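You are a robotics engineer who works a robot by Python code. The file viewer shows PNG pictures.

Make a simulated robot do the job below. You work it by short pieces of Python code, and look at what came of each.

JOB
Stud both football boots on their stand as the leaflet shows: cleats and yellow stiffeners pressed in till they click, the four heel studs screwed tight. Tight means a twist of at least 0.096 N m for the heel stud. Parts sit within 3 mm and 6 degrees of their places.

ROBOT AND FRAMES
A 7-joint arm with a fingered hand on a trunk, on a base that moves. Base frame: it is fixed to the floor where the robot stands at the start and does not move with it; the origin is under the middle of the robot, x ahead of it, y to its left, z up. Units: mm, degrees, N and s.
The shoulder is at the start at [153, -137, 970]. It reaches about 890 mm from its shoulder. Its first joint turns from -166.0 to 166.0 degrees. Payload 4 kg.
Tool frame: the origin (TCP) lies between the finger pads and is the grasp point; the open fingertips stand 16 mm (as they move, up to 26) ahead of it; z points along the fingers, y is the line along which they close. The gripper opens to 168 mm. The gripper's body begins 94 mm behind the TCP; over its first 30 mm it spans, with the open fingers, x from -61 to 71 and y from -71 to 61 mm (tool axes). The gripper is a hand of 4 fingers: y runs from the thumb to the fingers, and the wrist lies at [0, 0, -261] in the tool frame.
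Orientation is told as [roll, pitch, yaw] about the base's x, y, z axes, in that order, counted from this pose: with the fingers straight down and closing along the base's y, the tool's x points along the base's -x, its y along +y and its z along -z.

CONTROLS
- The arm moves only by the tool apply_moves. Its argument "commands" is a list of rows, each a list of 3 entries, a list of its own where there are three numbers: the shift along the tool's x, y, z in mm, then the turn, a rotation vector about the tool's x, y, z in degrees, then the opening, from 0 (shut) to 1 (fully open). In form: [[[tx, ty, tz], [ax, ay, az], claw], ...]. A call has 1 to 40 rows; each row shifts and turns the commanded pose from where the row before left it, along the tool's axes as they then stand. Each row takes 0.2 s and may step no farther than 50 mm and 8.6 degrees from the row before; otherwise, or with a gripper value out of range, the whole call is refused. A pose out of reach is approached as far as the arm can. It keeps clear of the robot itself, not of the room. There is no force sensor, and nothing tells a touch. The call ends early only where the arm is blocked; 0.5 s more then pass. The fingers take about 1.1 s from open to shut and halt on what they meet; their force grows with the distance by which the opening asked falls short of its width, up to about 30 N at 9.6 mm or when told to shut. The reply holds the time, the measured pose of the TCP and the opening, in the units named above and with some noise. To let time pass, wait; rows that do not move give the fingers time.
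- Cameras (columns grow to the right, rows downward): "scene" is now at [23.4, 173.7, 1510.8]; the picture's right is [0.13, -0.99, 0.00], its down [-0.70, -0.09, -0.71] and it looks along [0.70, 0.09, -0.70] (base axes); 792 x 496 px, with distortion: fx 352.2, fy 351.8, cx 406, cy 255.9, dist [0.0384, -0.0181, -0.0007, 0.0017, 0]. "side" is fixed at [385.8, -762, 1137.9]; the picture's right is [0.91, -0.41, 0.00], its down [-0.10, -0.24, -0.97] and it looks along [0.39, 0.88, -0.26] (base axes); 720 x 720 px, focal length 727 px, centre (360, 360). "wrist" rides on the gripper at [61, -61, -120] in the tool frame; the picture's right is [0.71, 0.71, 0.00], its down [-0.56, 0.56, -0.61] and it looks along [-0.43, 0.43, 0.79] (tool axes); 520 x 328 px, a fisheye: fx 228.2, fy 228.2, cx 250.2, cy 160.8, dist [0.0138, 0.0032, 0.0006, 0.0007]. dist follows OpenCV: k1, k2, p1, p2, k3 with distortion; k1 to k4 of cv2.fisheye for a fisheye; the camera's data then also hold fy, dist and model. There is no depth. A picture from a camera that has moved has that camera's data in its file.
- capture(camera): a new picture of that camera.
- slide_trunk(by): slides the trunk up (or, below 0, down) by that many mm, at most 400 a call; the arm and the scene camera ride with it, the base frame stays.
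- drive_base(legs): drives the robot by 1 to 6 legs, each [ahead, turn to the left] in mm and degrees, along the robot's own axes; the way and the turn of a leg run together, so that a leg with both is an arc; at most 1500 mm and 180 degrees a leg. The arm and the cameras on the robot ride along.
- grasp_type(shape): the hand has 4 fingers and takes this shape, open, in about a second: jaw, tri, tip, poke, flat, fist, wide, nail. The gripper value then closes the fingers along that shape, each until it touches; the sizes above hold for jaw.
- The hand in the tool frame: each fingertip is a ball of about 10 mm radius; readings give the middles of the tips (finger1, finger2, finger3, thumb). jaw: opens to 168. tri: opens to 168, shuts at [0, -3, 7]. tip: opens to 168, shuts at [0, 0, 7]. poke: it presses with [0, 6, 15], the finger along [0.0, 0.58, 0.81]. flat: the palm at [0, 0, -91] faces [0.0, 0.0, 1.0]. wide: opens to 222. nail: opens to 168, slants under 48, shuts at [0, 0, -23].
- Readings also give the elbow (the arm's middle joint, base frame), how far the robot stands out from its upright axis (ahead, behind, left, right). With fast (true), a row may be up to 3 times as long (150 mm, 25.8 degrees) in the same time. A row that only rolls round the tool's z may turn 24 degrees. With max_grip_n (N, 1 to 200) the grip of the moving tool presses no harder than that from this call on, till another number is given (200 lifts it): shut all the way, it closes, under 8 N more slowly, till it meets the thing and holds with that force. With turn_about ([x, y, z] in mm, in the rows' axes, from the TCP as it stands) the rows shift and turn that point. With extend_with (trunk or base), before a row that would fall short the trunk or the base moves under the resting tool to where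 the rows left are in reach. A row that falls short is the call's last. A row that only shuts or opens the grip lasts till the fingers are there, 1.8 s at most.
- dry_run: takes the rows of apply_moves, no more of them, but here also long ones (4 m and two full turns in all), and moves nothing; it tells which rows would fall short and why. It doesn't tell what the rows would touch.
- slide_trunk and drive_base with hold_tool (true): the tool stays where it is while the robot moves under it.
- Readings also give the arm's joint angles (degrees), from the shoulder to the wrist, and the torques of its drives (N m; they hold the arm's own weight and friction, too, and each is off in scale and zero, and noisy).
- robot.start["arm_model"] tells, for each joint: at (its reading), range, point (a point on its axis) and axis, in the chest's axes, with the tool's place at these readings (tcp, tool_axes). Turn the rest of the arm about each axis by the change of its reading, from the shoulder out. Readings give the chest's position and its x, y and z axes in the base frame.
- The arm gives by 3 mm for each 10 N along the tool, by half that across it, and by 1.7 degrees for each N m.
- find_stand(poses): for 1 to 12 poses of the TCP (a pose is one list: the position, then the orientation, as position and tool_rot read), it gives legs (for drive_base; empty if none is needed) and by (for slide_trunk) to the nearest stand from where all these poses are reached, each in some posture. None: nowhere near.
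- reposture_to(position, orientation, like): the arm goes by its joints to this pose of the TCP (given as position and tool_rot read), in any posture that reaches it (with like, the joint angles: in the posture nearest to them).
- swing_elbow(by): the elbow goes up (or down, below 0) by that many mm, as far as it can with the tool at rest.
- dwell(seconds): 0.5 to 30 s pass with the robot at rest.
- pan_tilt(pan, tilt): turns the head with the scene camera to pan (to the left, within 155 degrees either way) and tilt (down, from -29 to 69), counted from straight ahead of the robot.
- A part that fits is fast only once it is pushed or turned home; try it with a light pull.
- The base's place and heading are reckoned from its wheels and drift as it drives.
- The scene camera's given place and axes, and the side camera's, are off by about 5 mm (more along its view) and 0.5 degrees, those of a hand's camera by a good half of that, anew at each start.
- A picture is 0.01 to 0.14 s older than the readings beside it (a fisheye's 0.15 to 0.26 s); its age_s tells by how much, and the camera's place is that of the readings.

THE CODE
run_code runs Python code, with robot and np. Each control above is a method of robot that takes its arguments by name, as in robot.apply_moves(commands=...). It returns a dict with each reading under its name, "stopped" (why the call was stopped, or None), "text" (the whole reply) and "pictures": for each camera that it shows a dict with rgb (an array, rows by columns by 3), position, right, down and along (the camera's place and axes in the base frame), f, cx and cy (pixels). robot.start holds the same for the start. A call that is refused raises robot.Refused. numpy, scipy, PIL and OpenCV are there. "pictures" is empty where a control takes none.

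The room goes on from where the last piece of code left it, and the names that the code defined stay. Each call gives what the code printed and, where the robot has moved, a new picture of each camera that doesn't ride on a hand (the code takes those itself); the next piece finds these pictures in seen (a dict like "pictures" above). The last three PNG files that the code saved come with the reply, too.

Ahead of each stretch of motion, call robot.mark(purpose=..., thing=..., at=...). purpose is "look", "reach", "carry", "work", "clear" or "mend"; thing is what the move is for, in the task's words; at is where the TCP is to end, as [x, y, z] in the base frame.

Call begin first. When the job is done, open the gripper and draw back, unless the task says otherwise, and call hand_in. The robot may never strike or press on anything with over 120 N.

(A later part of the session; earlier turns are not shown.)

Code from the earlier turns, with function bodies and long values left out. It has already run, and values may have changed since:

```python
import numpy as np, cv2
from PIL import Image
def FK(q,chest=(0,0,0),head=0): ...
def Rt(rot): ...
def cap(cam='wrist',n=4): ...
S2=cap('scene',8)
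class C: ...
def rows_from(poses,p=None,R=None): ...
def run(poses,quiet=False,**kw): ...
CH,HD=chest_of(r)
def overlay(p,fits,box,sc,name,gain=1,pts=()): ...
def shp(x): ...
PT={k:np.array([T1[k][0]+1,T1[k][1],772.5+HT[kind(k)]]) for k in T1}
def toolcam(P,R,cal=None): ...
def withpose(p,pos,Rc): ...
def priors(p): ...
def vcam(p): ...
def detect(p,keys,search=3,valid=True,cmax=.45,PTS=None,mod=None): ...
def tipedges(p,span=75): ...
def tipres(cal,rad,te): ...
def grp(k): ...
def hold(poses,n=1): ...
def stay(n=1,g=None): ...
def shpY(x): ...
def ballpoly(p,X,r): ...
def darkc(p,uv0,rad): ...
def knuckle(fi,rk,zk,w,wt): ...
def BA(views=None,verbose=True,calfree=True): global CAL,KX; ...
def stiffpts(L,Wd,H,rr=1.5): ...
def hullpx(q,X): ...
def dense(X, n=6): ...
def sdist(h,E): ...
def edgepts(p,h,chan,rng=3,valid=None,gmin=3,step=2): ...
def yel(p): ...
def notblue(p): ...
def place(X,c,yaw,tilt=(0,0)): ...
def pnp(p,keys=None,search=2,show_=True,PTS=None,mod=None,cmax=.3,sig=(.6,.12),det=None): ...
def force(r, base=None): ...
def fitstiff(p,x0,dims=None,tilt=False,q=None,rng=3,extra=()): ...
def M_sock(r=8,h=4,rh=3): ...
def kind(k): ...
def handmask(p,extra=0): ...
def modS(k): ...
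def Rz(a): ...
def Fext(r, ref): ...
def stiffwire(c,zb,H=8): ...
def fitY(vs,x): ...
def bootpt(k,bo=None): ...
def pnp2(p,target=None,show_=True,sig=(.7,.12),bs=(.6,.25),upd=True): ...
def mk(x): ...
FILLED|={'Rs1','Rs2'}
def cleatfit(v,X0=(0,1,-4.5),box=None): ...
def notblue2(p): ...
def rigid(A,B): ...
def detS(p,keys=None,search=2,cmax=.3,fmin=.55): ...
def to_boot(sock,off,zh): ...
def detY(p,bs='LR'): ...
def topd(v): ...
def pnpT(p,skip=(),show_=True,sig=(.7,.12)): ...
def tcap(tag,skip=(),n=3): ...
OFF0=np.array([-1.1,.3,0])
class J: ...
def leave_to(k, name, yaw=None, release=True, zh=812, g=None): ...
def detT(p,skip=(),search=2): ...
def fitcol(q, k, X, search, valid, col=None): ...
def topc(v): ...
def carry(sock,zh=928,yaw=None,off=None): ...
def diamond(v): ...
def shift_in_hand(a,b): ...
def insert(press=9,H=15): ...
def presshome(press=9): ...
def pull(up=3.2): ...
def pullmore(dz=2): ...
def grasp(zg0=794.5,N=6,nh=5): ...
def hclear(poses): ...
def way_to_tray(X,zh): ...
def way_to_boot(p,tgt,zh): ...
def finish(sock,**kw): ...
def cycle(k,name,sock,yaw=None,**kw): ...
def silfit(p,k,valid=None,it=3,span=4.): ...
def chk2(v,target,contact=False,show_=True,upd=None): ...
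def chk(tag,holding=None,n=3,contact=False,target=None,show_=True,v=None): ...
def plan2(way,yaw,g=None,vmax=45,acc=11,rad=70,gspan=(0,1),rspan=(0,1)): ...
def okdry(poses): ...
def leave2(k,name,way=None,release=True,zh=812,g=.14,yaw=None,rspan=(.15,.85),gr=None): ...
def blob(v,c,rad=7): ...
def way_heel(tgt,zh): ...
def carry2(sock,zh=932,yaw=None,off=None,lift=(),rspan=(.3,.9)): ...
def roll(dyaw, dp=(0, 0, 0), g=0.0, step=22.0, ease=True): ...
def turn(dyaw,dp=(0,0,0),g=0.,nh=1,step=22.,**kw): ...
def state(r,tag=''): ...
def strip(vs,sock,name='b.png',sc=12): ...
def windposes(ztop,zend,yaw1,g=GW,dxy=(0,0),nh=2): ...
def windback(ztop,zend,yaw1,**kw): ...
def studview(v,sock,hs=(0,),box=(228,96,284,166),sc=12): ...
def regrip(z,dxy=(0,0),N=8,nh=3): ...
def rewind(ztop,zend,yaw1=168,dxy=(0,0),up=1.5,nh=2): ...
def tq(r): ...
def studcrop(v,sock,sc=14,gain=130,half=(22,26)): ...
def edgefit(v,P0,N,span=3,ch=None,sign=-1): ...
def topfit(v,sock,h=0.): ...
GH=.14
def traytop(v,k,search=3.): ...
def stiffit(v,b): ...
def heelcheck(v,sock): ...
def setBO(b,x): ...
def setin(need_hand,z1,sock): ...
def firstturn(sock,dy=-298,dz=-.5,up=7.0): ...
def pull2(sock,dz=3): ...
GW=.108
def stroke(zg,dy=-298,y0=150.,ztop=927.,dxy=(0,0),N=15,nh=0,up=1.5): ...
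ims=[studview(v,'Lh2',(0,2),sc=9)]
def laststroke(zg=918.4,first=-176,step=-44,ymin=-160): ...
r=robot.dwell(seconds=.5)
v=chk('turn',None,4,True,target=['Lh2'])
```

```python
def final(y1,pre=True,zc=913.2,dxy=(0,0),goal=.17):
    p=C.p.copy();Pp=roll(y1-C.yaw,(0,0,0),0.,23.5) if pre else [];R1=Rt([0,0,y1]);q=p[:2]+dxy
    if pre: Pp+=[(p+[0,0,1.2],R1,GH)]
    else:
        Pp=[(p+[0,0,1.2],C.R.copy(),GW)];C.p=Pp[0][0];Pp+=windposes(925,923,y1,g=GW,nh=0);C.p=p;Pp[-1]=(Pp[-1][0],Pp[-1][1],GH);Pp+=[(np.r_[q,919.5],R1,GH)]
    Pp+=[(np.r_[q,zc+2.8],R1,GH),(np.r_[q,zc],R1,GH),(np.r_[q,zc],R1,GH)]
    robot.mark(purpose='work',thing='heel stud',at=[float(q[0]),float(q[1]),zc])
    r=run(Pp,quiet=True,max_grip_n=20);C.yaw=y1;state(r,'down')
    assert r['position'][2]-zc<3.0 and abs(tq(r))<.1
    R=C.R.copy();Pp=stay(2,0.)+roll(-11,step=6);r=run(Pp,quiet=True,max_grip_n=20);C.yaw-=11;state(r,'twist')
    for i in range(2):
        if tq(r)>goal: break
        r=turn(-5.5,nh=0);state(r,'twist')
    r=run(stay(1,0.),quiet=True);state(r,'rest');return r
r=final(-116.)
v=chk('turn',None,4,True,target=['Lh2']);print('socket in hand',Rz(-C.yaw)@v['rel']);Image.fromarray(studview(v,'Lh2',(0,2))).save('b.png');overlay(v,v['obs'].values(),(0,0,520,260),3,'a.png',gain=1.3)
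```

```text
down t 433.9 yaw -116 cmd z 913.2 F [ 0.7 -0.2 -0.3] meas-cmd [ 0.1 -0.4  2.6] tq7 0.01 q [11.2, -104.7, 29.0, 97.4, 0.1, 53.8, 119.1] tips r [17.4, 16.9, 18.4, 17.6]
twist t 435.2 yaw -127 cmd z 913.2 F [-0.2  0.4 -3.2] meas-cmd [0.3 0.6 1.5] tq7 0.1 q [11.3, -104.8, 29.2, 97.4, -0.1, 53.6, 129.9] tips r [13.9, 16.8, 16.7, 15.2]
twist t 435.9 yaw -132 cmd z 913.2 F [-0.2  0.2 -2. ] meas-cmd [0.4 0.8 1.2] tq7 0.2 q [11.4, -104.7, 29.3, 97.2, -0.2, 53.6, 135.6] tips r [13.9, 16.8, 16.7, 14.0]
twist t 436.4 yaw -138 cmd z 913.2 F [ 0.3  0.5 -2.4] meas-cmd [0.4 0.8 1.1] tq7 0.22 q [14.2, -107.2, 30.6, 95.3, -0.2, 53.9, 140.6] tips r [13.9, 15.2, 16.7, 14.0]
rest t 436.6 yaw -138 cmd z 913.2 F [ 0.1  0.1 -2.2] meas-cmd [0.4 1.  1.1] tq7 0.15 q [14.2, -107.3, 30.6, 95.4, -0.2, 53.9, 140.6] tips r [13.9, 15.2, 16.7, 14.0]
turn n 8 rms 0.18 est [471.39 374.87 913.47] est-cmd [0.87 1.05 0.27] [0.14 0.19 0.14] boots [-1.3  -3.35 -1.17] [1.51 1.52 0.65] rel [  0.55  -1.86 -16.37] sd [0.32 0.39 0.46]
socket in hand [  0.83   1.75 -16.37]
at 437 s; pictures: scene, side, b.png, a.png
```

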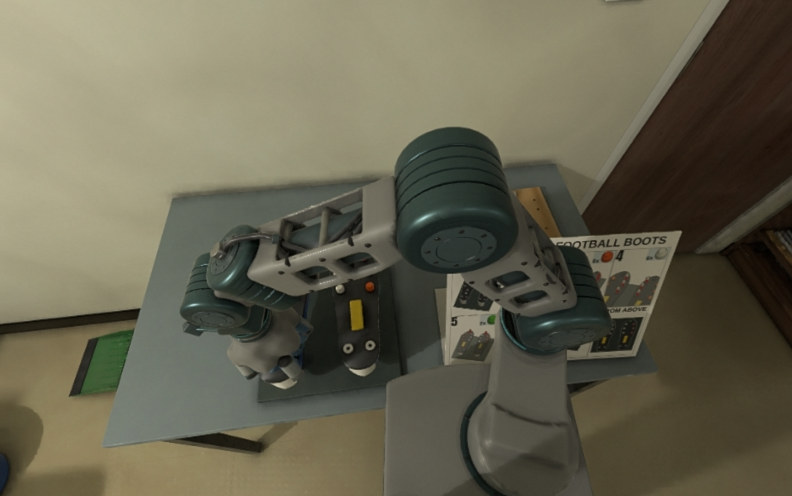

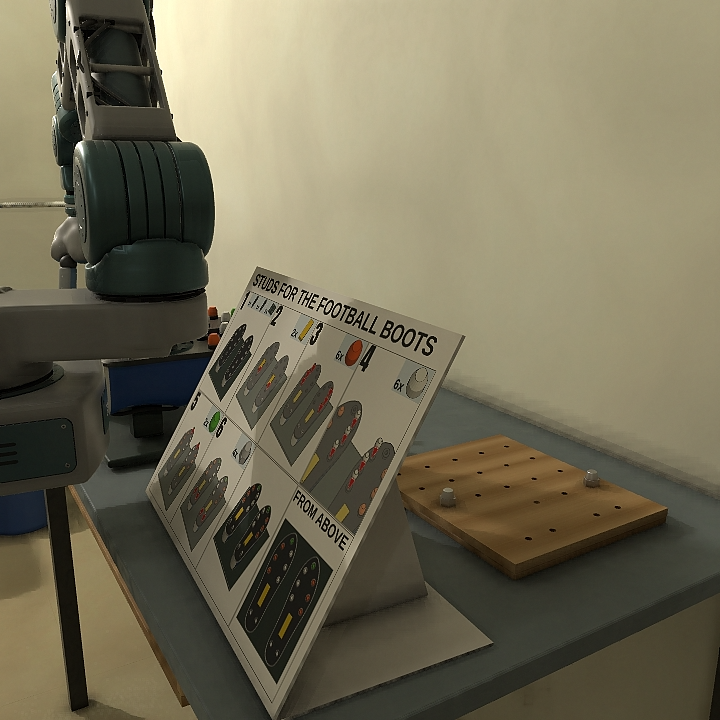

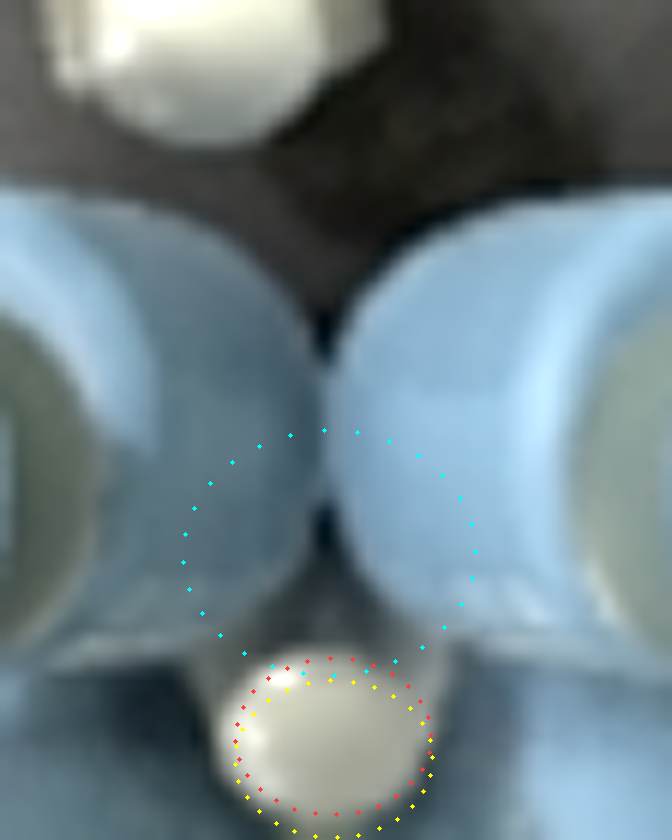

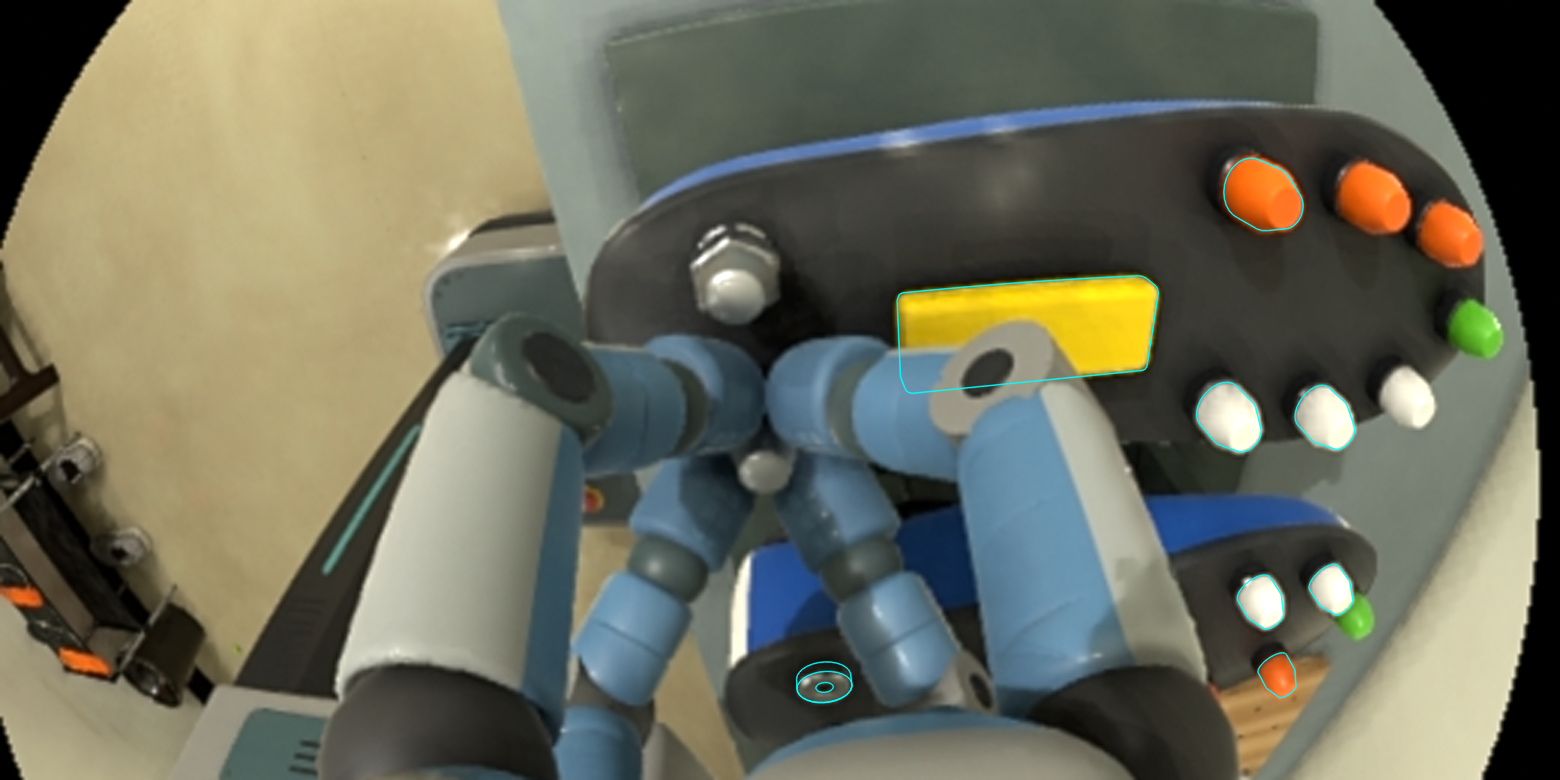

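```python
robot.mark(purpose='work',thing='heel stud',at=C.p.tolist())
r=run(stay(1,0.)+roll(-5.5,step=6),quiet=True,max_grip_n=28);C.yaw-=5.5;state(r,'twist')
r=robot.dwell(seconds=.5);state(r,'rest')
```

```text
twist t 437.8 yaw -144 cmd z 913.2 F [-0.   0.3 -5.4] meas-cmd [0.5 1.1 1. ] tq7 0.19 q [14.1, -107.2, 30.7, 95.2, -0.2, 54.1, 146.0] tips r [13.9, 15.2, 15.6, 14.0]
rest t 438.3 yaw -144 cmd z 913.2 F [-0.1  0.3 -5.2] meas-cmd [1.3 1.  0.1] tq7 0.23 q [14.1, -107.2, 30.7, 95.2, -0.2, 54.1, 146.0] tips r [13.9, 15.2, 15.6, 14.0]
at 438 s; pictures: scene, side
```

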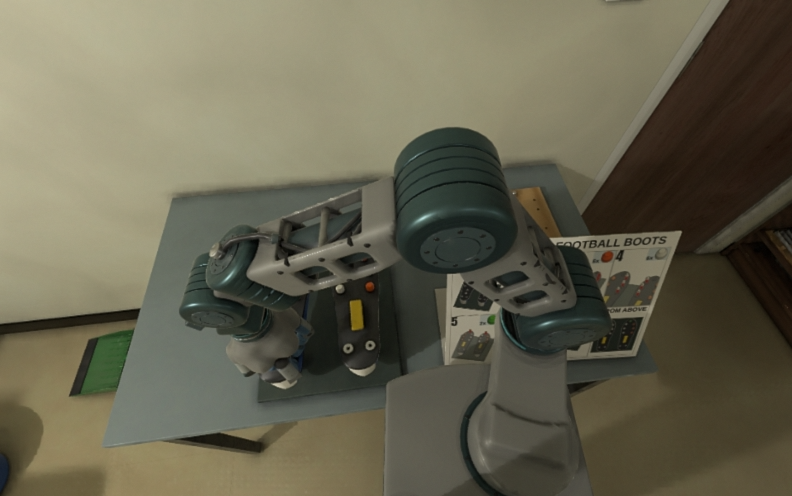

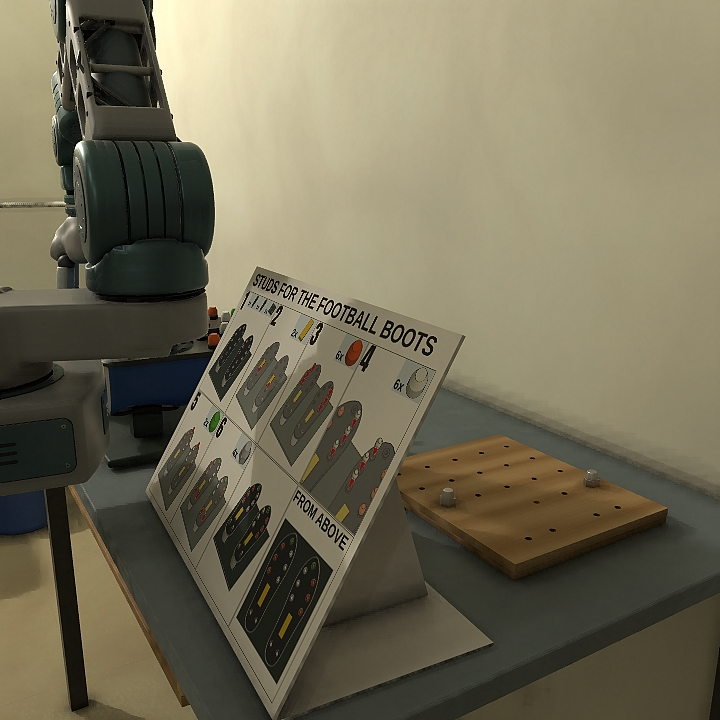

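```python
FILLED.add('Lh2')
def probe(X,ys,z=918,g=.1,pre=()):
    P=np.r_[X[:2],z];y0=ys[0]
    poses=[(C.p+[0,0,45],C.R,g)]+list(pre)+[(np.r_[X[:2],960],Rt([0,0,(C.yaw+y0)/2]),g),(np.r_[X[:2],935],Rt([0,0,y0]),g)];n0=len(poses);poses+=[(P,Rt([0,0,y]),g) for y in ys]
    t=robot.dry_run(commands=rows_from(poses))['text'].split('\nfingertips')[0];return n0,t
ys=np.arange(-150,170,10.)
for s_ in ('Rh1','Rh2'):
    for dx,dy in ((0,0),(0,15),(20,0)):
        print(s_,dx,dy,probe(PT[s_]+[dx,dy,0],ys))
print(robot.start['arm_model'])
print(FK(C.last['joint angles'],CH,HD)[2][:4])
```

```text
Rh1 0 0 (3, 'every row is in reach')
Rh1 0 15 (3, 'every row is in reach')
Rh1 20 0 (3, 'every row is in reach')
Rh2 0 0 (3, "would fall short: row 5, 6, 7, 8, 9, 10, 11, 12, 13, 14, 15, 16, 17, 18, 19, 20, 21, 22, 23, 24, 25, 26, 27, 28, 29, 30, 31, 32, 33, 34, 35 (row 5: the arm would meet the robot's body; short by 0.0 mm and 6.0 degrees; another posture of the arm reaches the last pose; with extend_with the robot looks for a place from which the rows are in reach)")
Rh2 0 15 (3, 'every row is in reach')
Rh2 20 0 (3, 'every row is in reach')
{'at': [55.79, -19.88, 1.44, 88.56, -58.99, 90.0, -66.92], 'range': [[-164.0, 164.0], [-135.0, 135.0], [-84.0, 118.0], [2.0, 147.0], [-84.0, 84.0], [-115.0, 115.0], [-172.0, 172.0]], 'point': [[60.0, 0.0, -159.7], [153.3, -137.2, -79.7], [153.3, -137.2, 0.1], [187.8, -162.2, 261.4], [359.1, -286.2, 297.3], [428.0, -256.9, 297.3], [428.0, -256.9, 227.3]], 'axis': [[0.0, 0.0, -1.0], [0.0, 0.0, -1.0], [0.5865, 0.81, 0.0], [0.5865, 0.81, 0.0], [0.0, -0.0001, -1.0], [-0.392, 0.9199, -0.0001], [0.0, -0.0001, -1.0]], 'slides': [False, False, False, False, False, False, False], 'tcp': [428.0, -256.9, 36.5], 'tool_axes': [[-1.0, 0.0001, 0.0], [0.0001, 1.0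, -0.0001], [0.0, -0.0001, -1.0]]}
[[ 330.7    -1.6   946.9 ]
 [ 491.35  -43.08 1026.9 ]
 [ 491.35  -43.08 1106.7 ]
 [ 483.54  121.62 1313.84]]
at 438 s; pictures: scene, side
```

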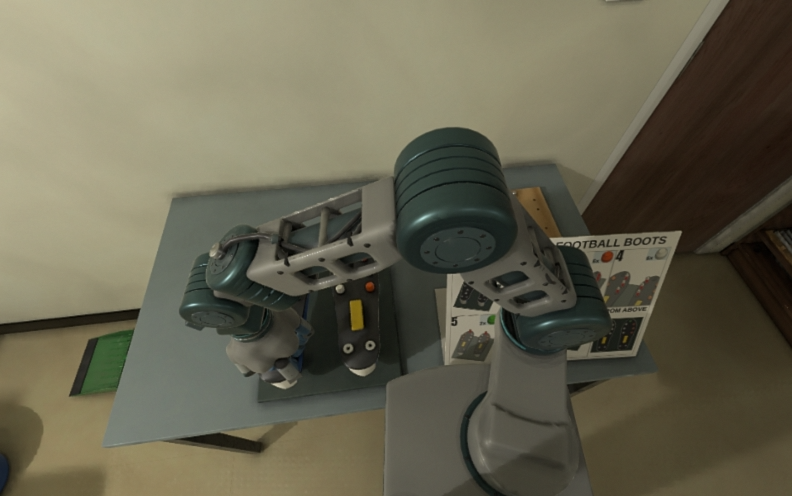

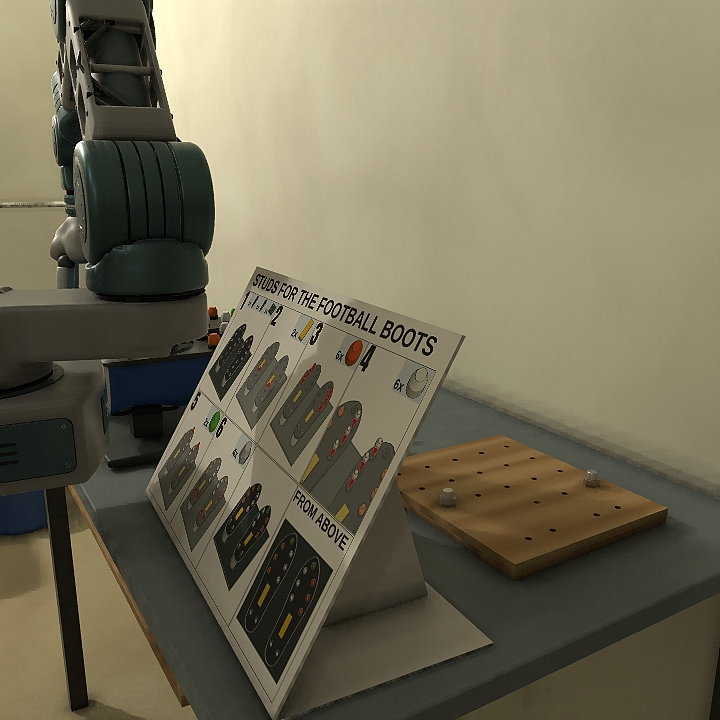

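```python
setBO('L',v['bo']['L'])
v=leave2('h_a4','heel stud',gr=.128,g=.13,rspan=(.09,.93));print(v['res'],J.X-v['est'][0])
X,sd=traytop(v,'h_a4');print(X,sd,PT['h_a4'])
```

```text
rows 31 hand clear [120.  76.  80.]
t 446.1 q [43.1, -39.4, 63.5, 57.0, -0.4, 59.4, -145.4] chest 1104.8 clear 88
h_a4 hover n 5 rms 0.23 est [ 965.63 -151.14  813.17] est-cmd [ 0.31 -0.83  1.17] sd [0.3  0.31 0.36]
{'HYa-1': [0.0, 0.0], 'HYa1': [0.3, -0.2], 'Ho_b3': [-0.5, 0.1], 'Hw_a1': [0.4, -0.0], 'Hg_a2': [-0.1, 0.1]} [ -0.31   0.83 -19.83]
[ 963.88 -151.84  793.3 ] 0.19405560325220078 [ 964.4  -150.99  793.34]
at 446 s; pictures: scene, side, b.png
```

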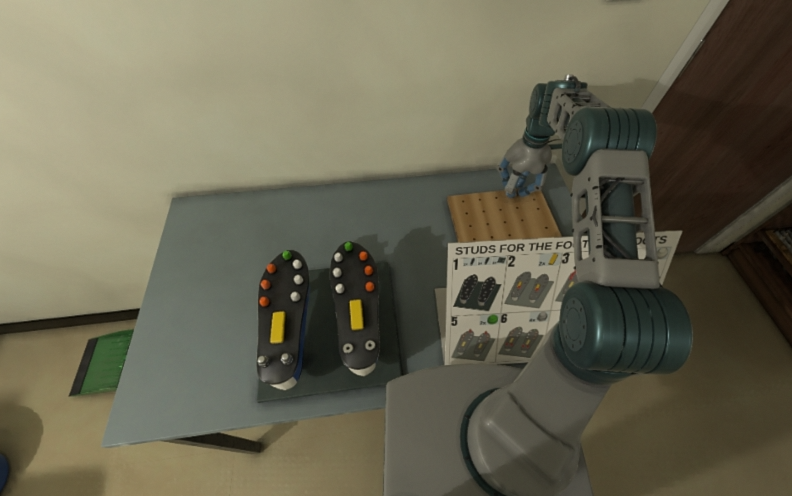

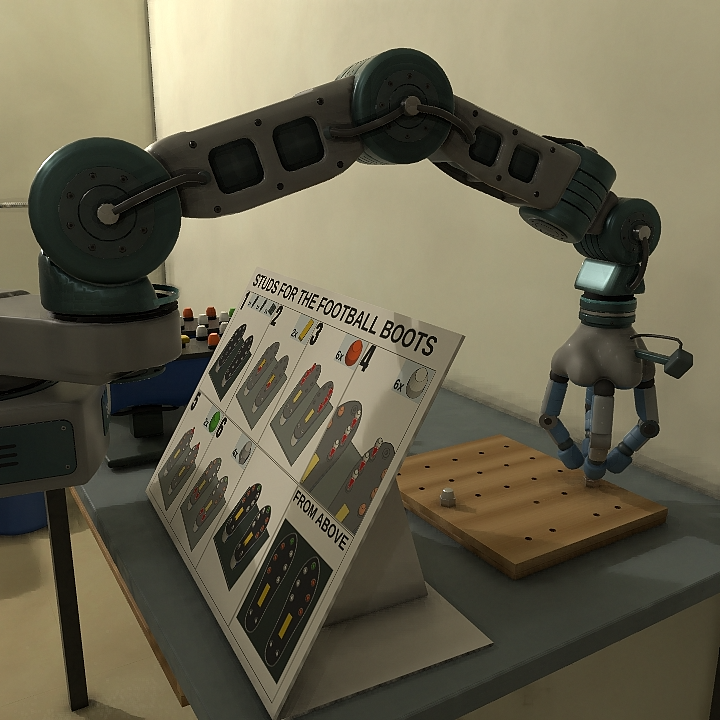

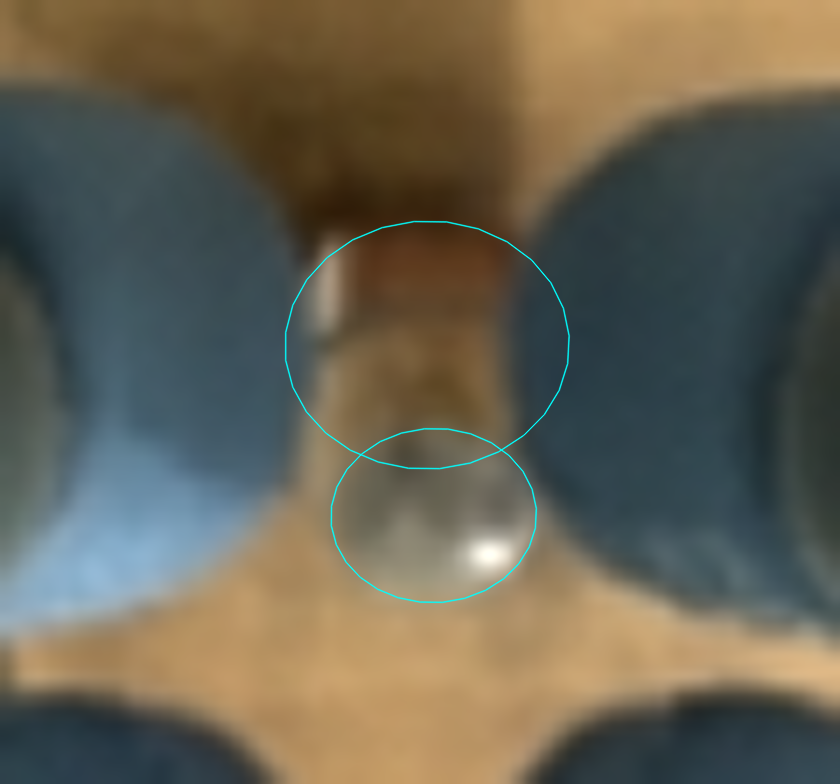

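```python
PT['h_a4']=np.array([963.85,-151.95,793.3]);J.X=PT['h_a4']-Rz(J.yaw)@OFF0
Sn=cap('scene',8);Dn=cap('side',8)
print([ (k,globals()[k].get('tag'),globals()[k]['position'].round(1)) for k in ('S0','S1','S2') if isinstance(globals()[k],dict)],Sn['position'].round(1))
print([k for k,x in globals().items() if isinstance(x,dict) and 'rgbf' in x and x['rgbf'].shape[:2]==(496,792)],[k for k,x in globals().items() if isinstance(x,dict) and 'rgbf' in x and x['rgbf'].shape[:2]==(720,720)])
cr=lambda p,b,sc:cv2.resize(p['rgbf'][b[1]:b[3],b[0]:b[2]],None,fx=sc,fy=sc,interpolation=cv2.INTER_CUBIC)
Image.fromarray(np.clip(np.hstack([cr(S2,(235,230,405,410),5),cr(Sn,(235,230,405,410),5)])*1.7,0,255).astype(np.uint8)).save('a.png')
Image.fromarray(np.clip(cr(Dn,(90,290,250,480),6)*2.2,0,255).astype(np.uint8)).save('b.png')
```

```text
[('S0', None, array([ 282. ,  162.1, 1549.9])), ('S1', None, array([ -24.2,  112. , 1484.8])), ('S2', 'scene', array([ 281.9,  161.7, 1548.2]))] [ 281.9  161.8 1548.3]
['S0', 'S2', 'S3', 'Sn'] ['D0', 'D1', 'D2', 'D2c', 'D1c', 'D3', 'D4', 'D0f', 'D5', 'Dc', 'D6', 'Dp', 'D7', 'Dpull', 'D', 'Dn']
at 446 s; pictures: a.png, b.png
```

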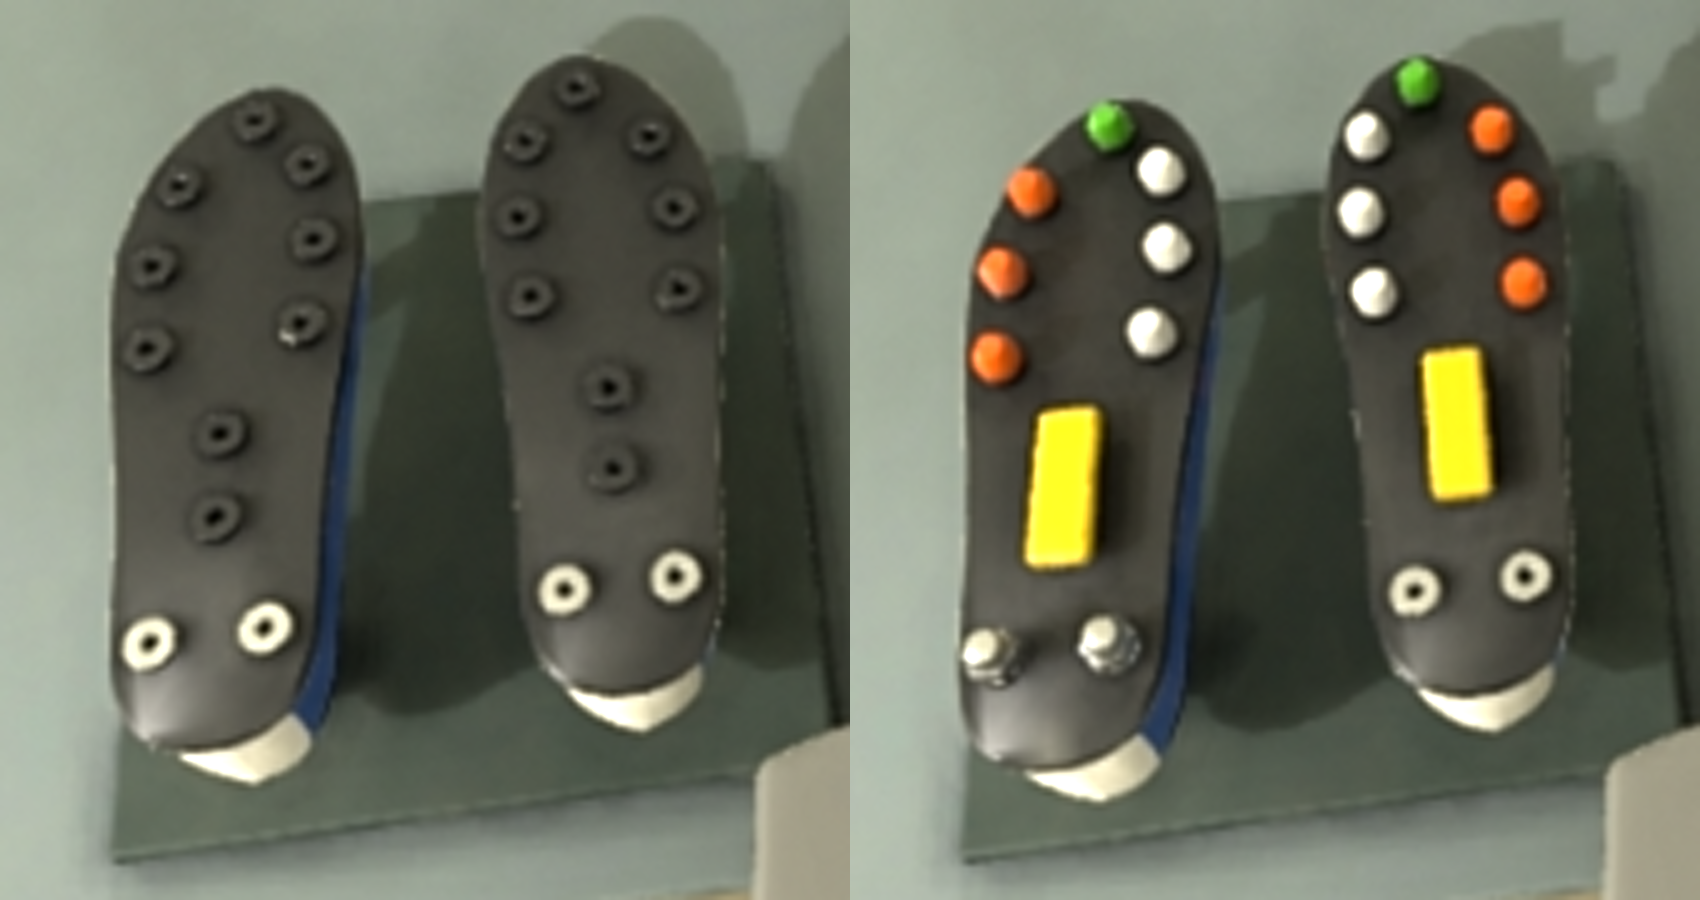

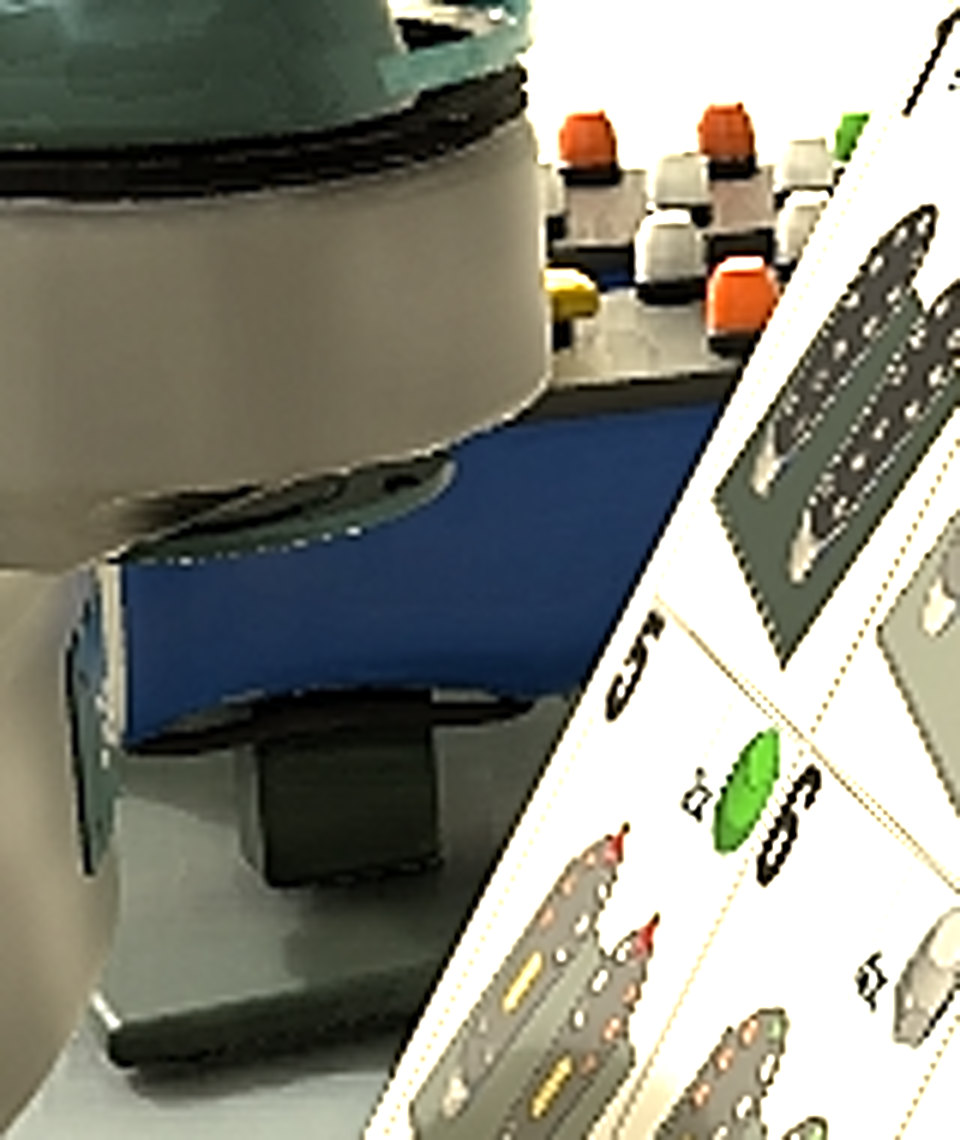

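```python
setBO('L',(-7,-2.5,-1.0));setBO('R',(1.0,.6,.6))
grasp(zg0=796.7,N=6);print(J.G['res']);J.lv=J.G
assert 795.5<J.G['est'][0][2]<798.6
carry2('Rh1',zh=932,yaw=162.,lift=(3,9,18),rspan=(.4,.95))
x,rel=heelcheck(J.bv,'Rh1')
```

```text
h_a4 grip n 5 rms 0.20 est [ 964.77 -151.08  798.34] est-cmd [ 0.31 -0.64  2.34] sd [0.29 0.3  0.35]
gap 11.0 tips [[14.0, 0.3, 5.6], [-0.1, 13.4, 7.4], [-13.7, -0.1, 6.1], [-0.1, -13.5, 6.2]] in hand [-1.25  0.19 -5.04] diamond (array([254.7 , 148.33]), np.float32(174.87372))
{'HYa-1': [0.1, 0.1], 'HYa1': [0.3, -0.2], 'Ho_b3': [-0.3, 0.1], 'Hw_a1': [0.2, -0.1], 'Hg_a2': [-0.3, 0.2]}
rows 31 hand clear [102.  49. 130.]
t 455.0 q [25.5, -114.6, 13.9, 116.3, 0.0, 49.8, -163.2] chest 1104.5 clear 85 gap 10.8 [[12.7, -0.1, 6.2], [-0.1, 13.4, 7.4], [-13.7, -0.1, 6.1], [-0.1, -13.5, 6.2]] [340.0, -10.0]
h_a4 at Rh1 n 3 rms 0.10 est [487.18 266.94 932.25] est-cmd [0.18 0.68 0.25] [ 0.05 -0.01 -0.06] boots [-6.75 -2.72 -0.96] [0.61 0.6  0.62] rel [  0.39  -1.35 -35.15] sd [0.22 0.46 0.46]
{'LY': [-0.1, 0.1], 'RY': [0.1, -0.2], 'Ro1': [-0.0, 0.1]} socket in hand [ -0.78   1.16 -35.15]
boot by stiffener [0.36 0.99 1.08] inf 0.16 [0.04 0.07 0.07 0.02] 154 was [0.61 0.6  0.62]
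socket in hand [ -0.69   1.79 -35.15]
at 455 s; pictures: scene, side, b.png, a.png
```

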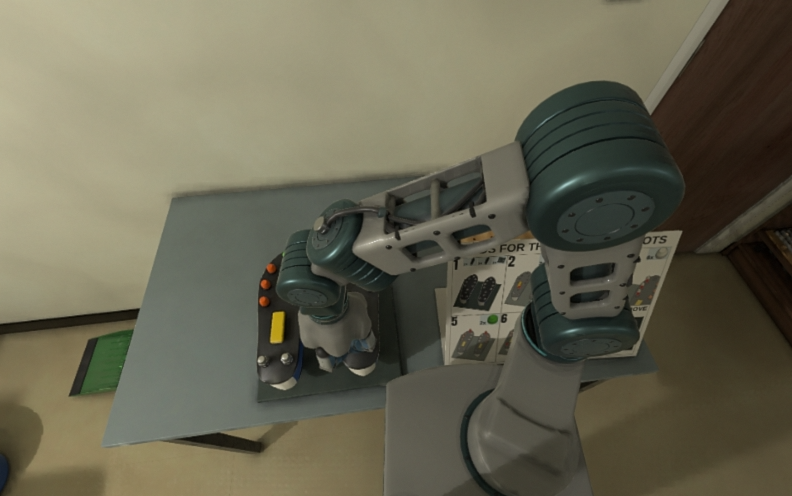

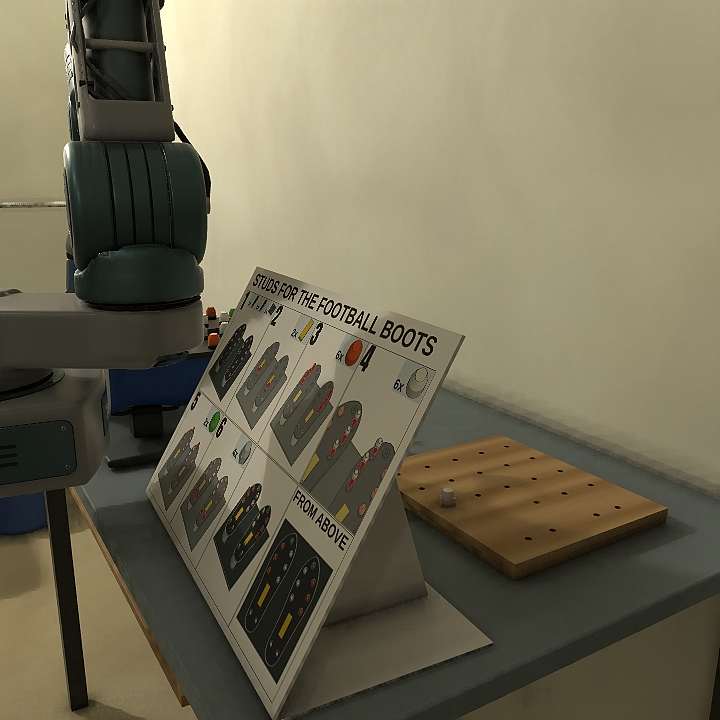

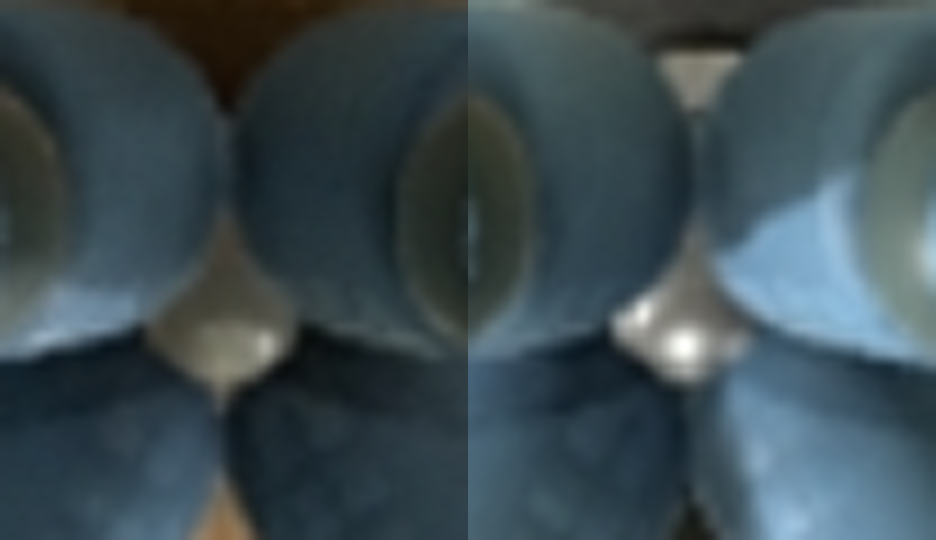

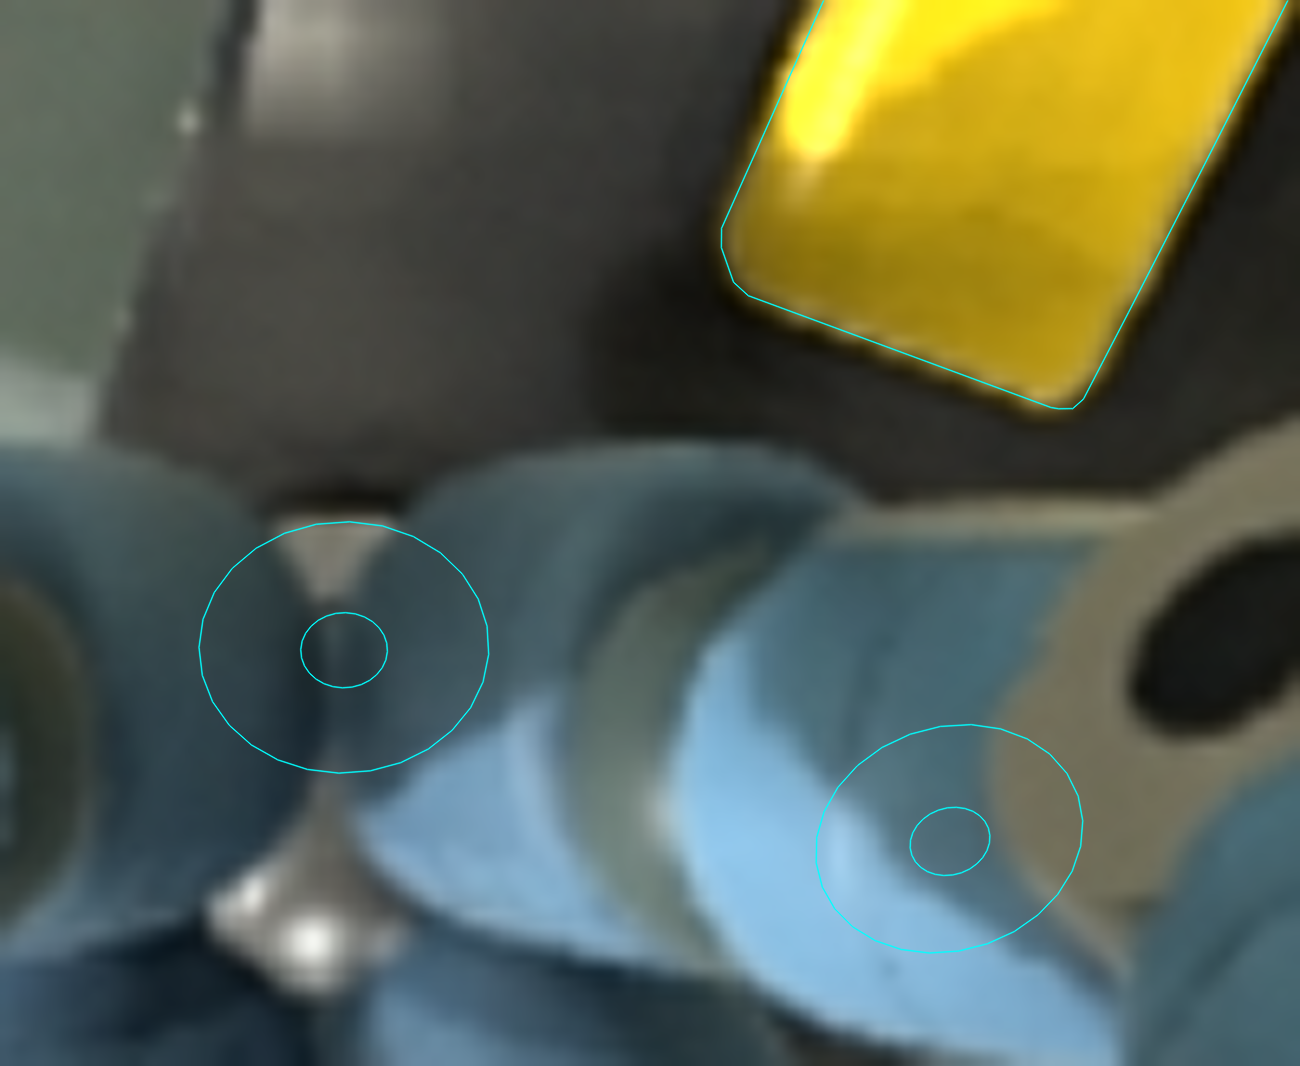

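```python
r,v=setin((0.0,1.2),922.5,'Rh1');x2,rel=heelcheck(v,'Rh1');print(Rz(-C.yaw)@v['rel'])
```

```text
in t 456.9 yaw 162 cmd z 922.5 F [ 0.1 -0.5  3.7] meas-cmd [0.6 0.2 2.7] tq7 0.03 q [25.6, -114.6, 14.6, 117.0, 0.0, 48.2, -163.2] tips r [12.7, 13.4, 12.9, 13.5]
in n 2 rms 0.07 est [487.16 265.36 924.2 ] est-cmd [0.53 0.24 1.7 ] [ 0.11 -0.01 -0.2 ] boots [-6.75 -2.72 -0.96] [0.5  0.61 0.57] rel [  0.3    0.35 -27.1 ] sd [0.23 0.5  0.62]
boot by stiffener [0.39 0.96 0.87] inf 0.11 [0.03 0.06 0.07 0.02] 159 was [0.5  0.61 0.57]
socket in hand [ -0.14  -0.12 -27.1 ]
[ -0.18  -0.42 -27.1 ]
at 457 s; pictures: scene, side, a.png
```

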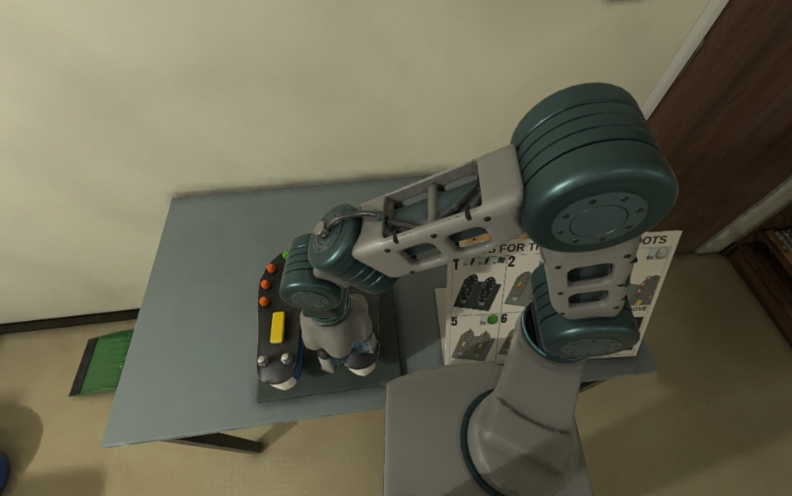

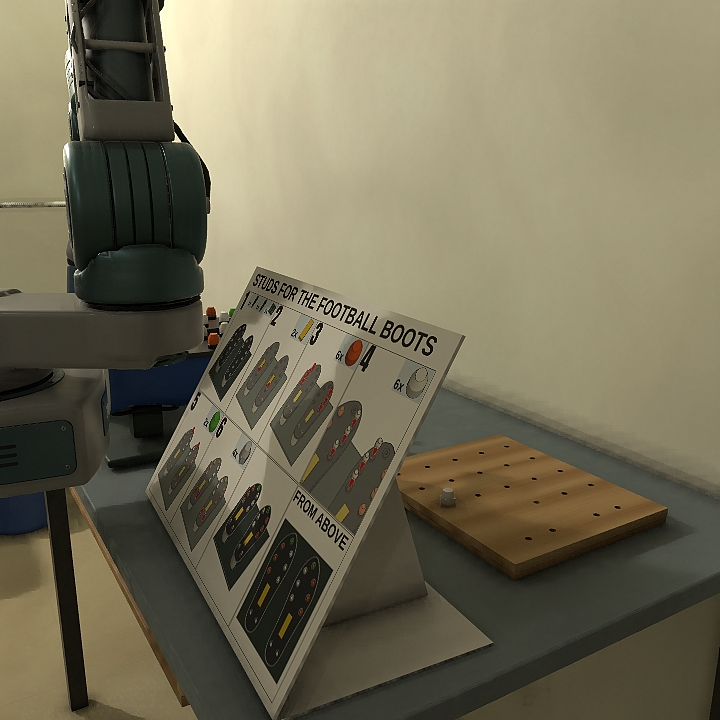

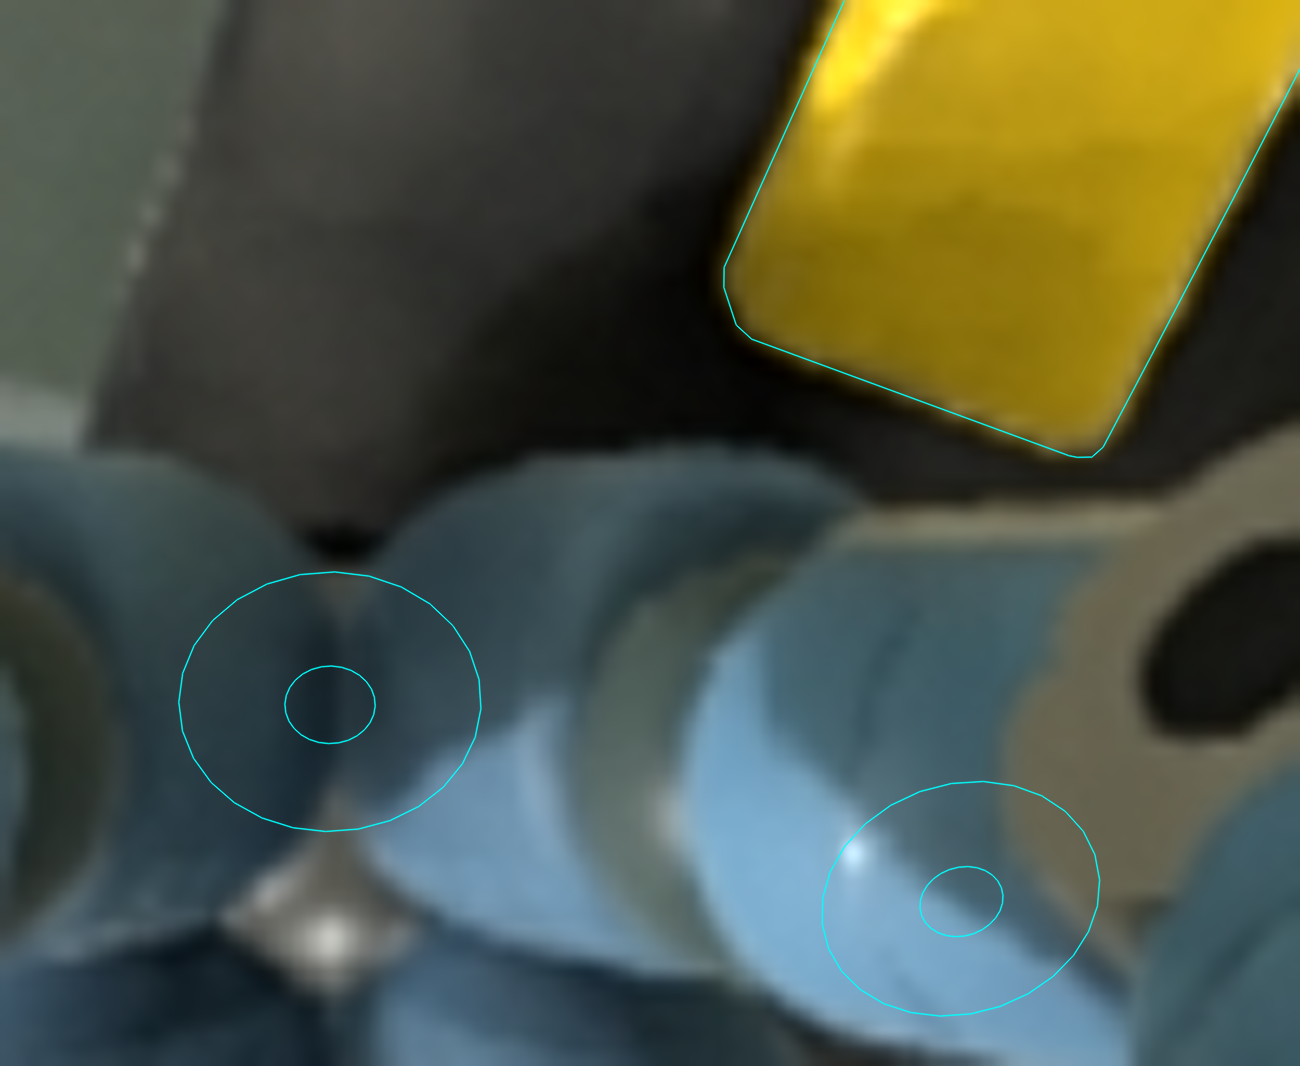

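```python
okdry(roll(-324,(0,0,-.8),0.,23.5))
firstturn('Rh1',dy=-324,dz=-.8)
```

```text
turn t 460.8 yaw -162 cmd z 921.7 F [-0.2 -0.5  2.9] meas-cmd [ 1.3 -0.2  3.2] tq7 0.04 q [33.6, -120.9, 18.6, 111.5, 0.1, 49.9, 159.3] tips r [12.7, 12.5, 12.6, 13.5]
turn n 4 rms 0.12 est [487.41 264.99 923.83] est-cmd [ 0.78 -0.13  2.13] [ 0.06  0.02 -0.61] boots [-6.75 -2.72 -0.96] [0.55 0.65 0.7 ] rel [  0.09   0.49 -26.73] sd [0.28 0.45 0.57]
pull t 462.1 yaw -162 cmd z 926.7 F [ 0.3 -0.3 -2.6] meas-cmd [1.5 0.2 2.2] tq7 0.05 q [33.6, -120.8, 18.3, 111.2, 0.1, 50.5, 159.0] tips r [12.7, 13.0, 12.5, 13.5]
pull n 4 rms 0.13 est [487.47 265.12 926.27] est-cmd [ 0.84 -0.   -0.39] [ 0.04 -0.05 -0.27] boots [-6.75 -2.72 -0.96] [0.8  0.54 0.78] rel [  0.27   0.08 -29.17] sd [0.3  0.47 0.61]
{'RY': [-0.6, -0.7], 'Ro1': [-1.7, -0.5], 'Ro2': [-2.2, -0.3], 'Ri1': [-1.5, 0.3]}
at 462 s; pictures: scene, side, b.png, a.png
```

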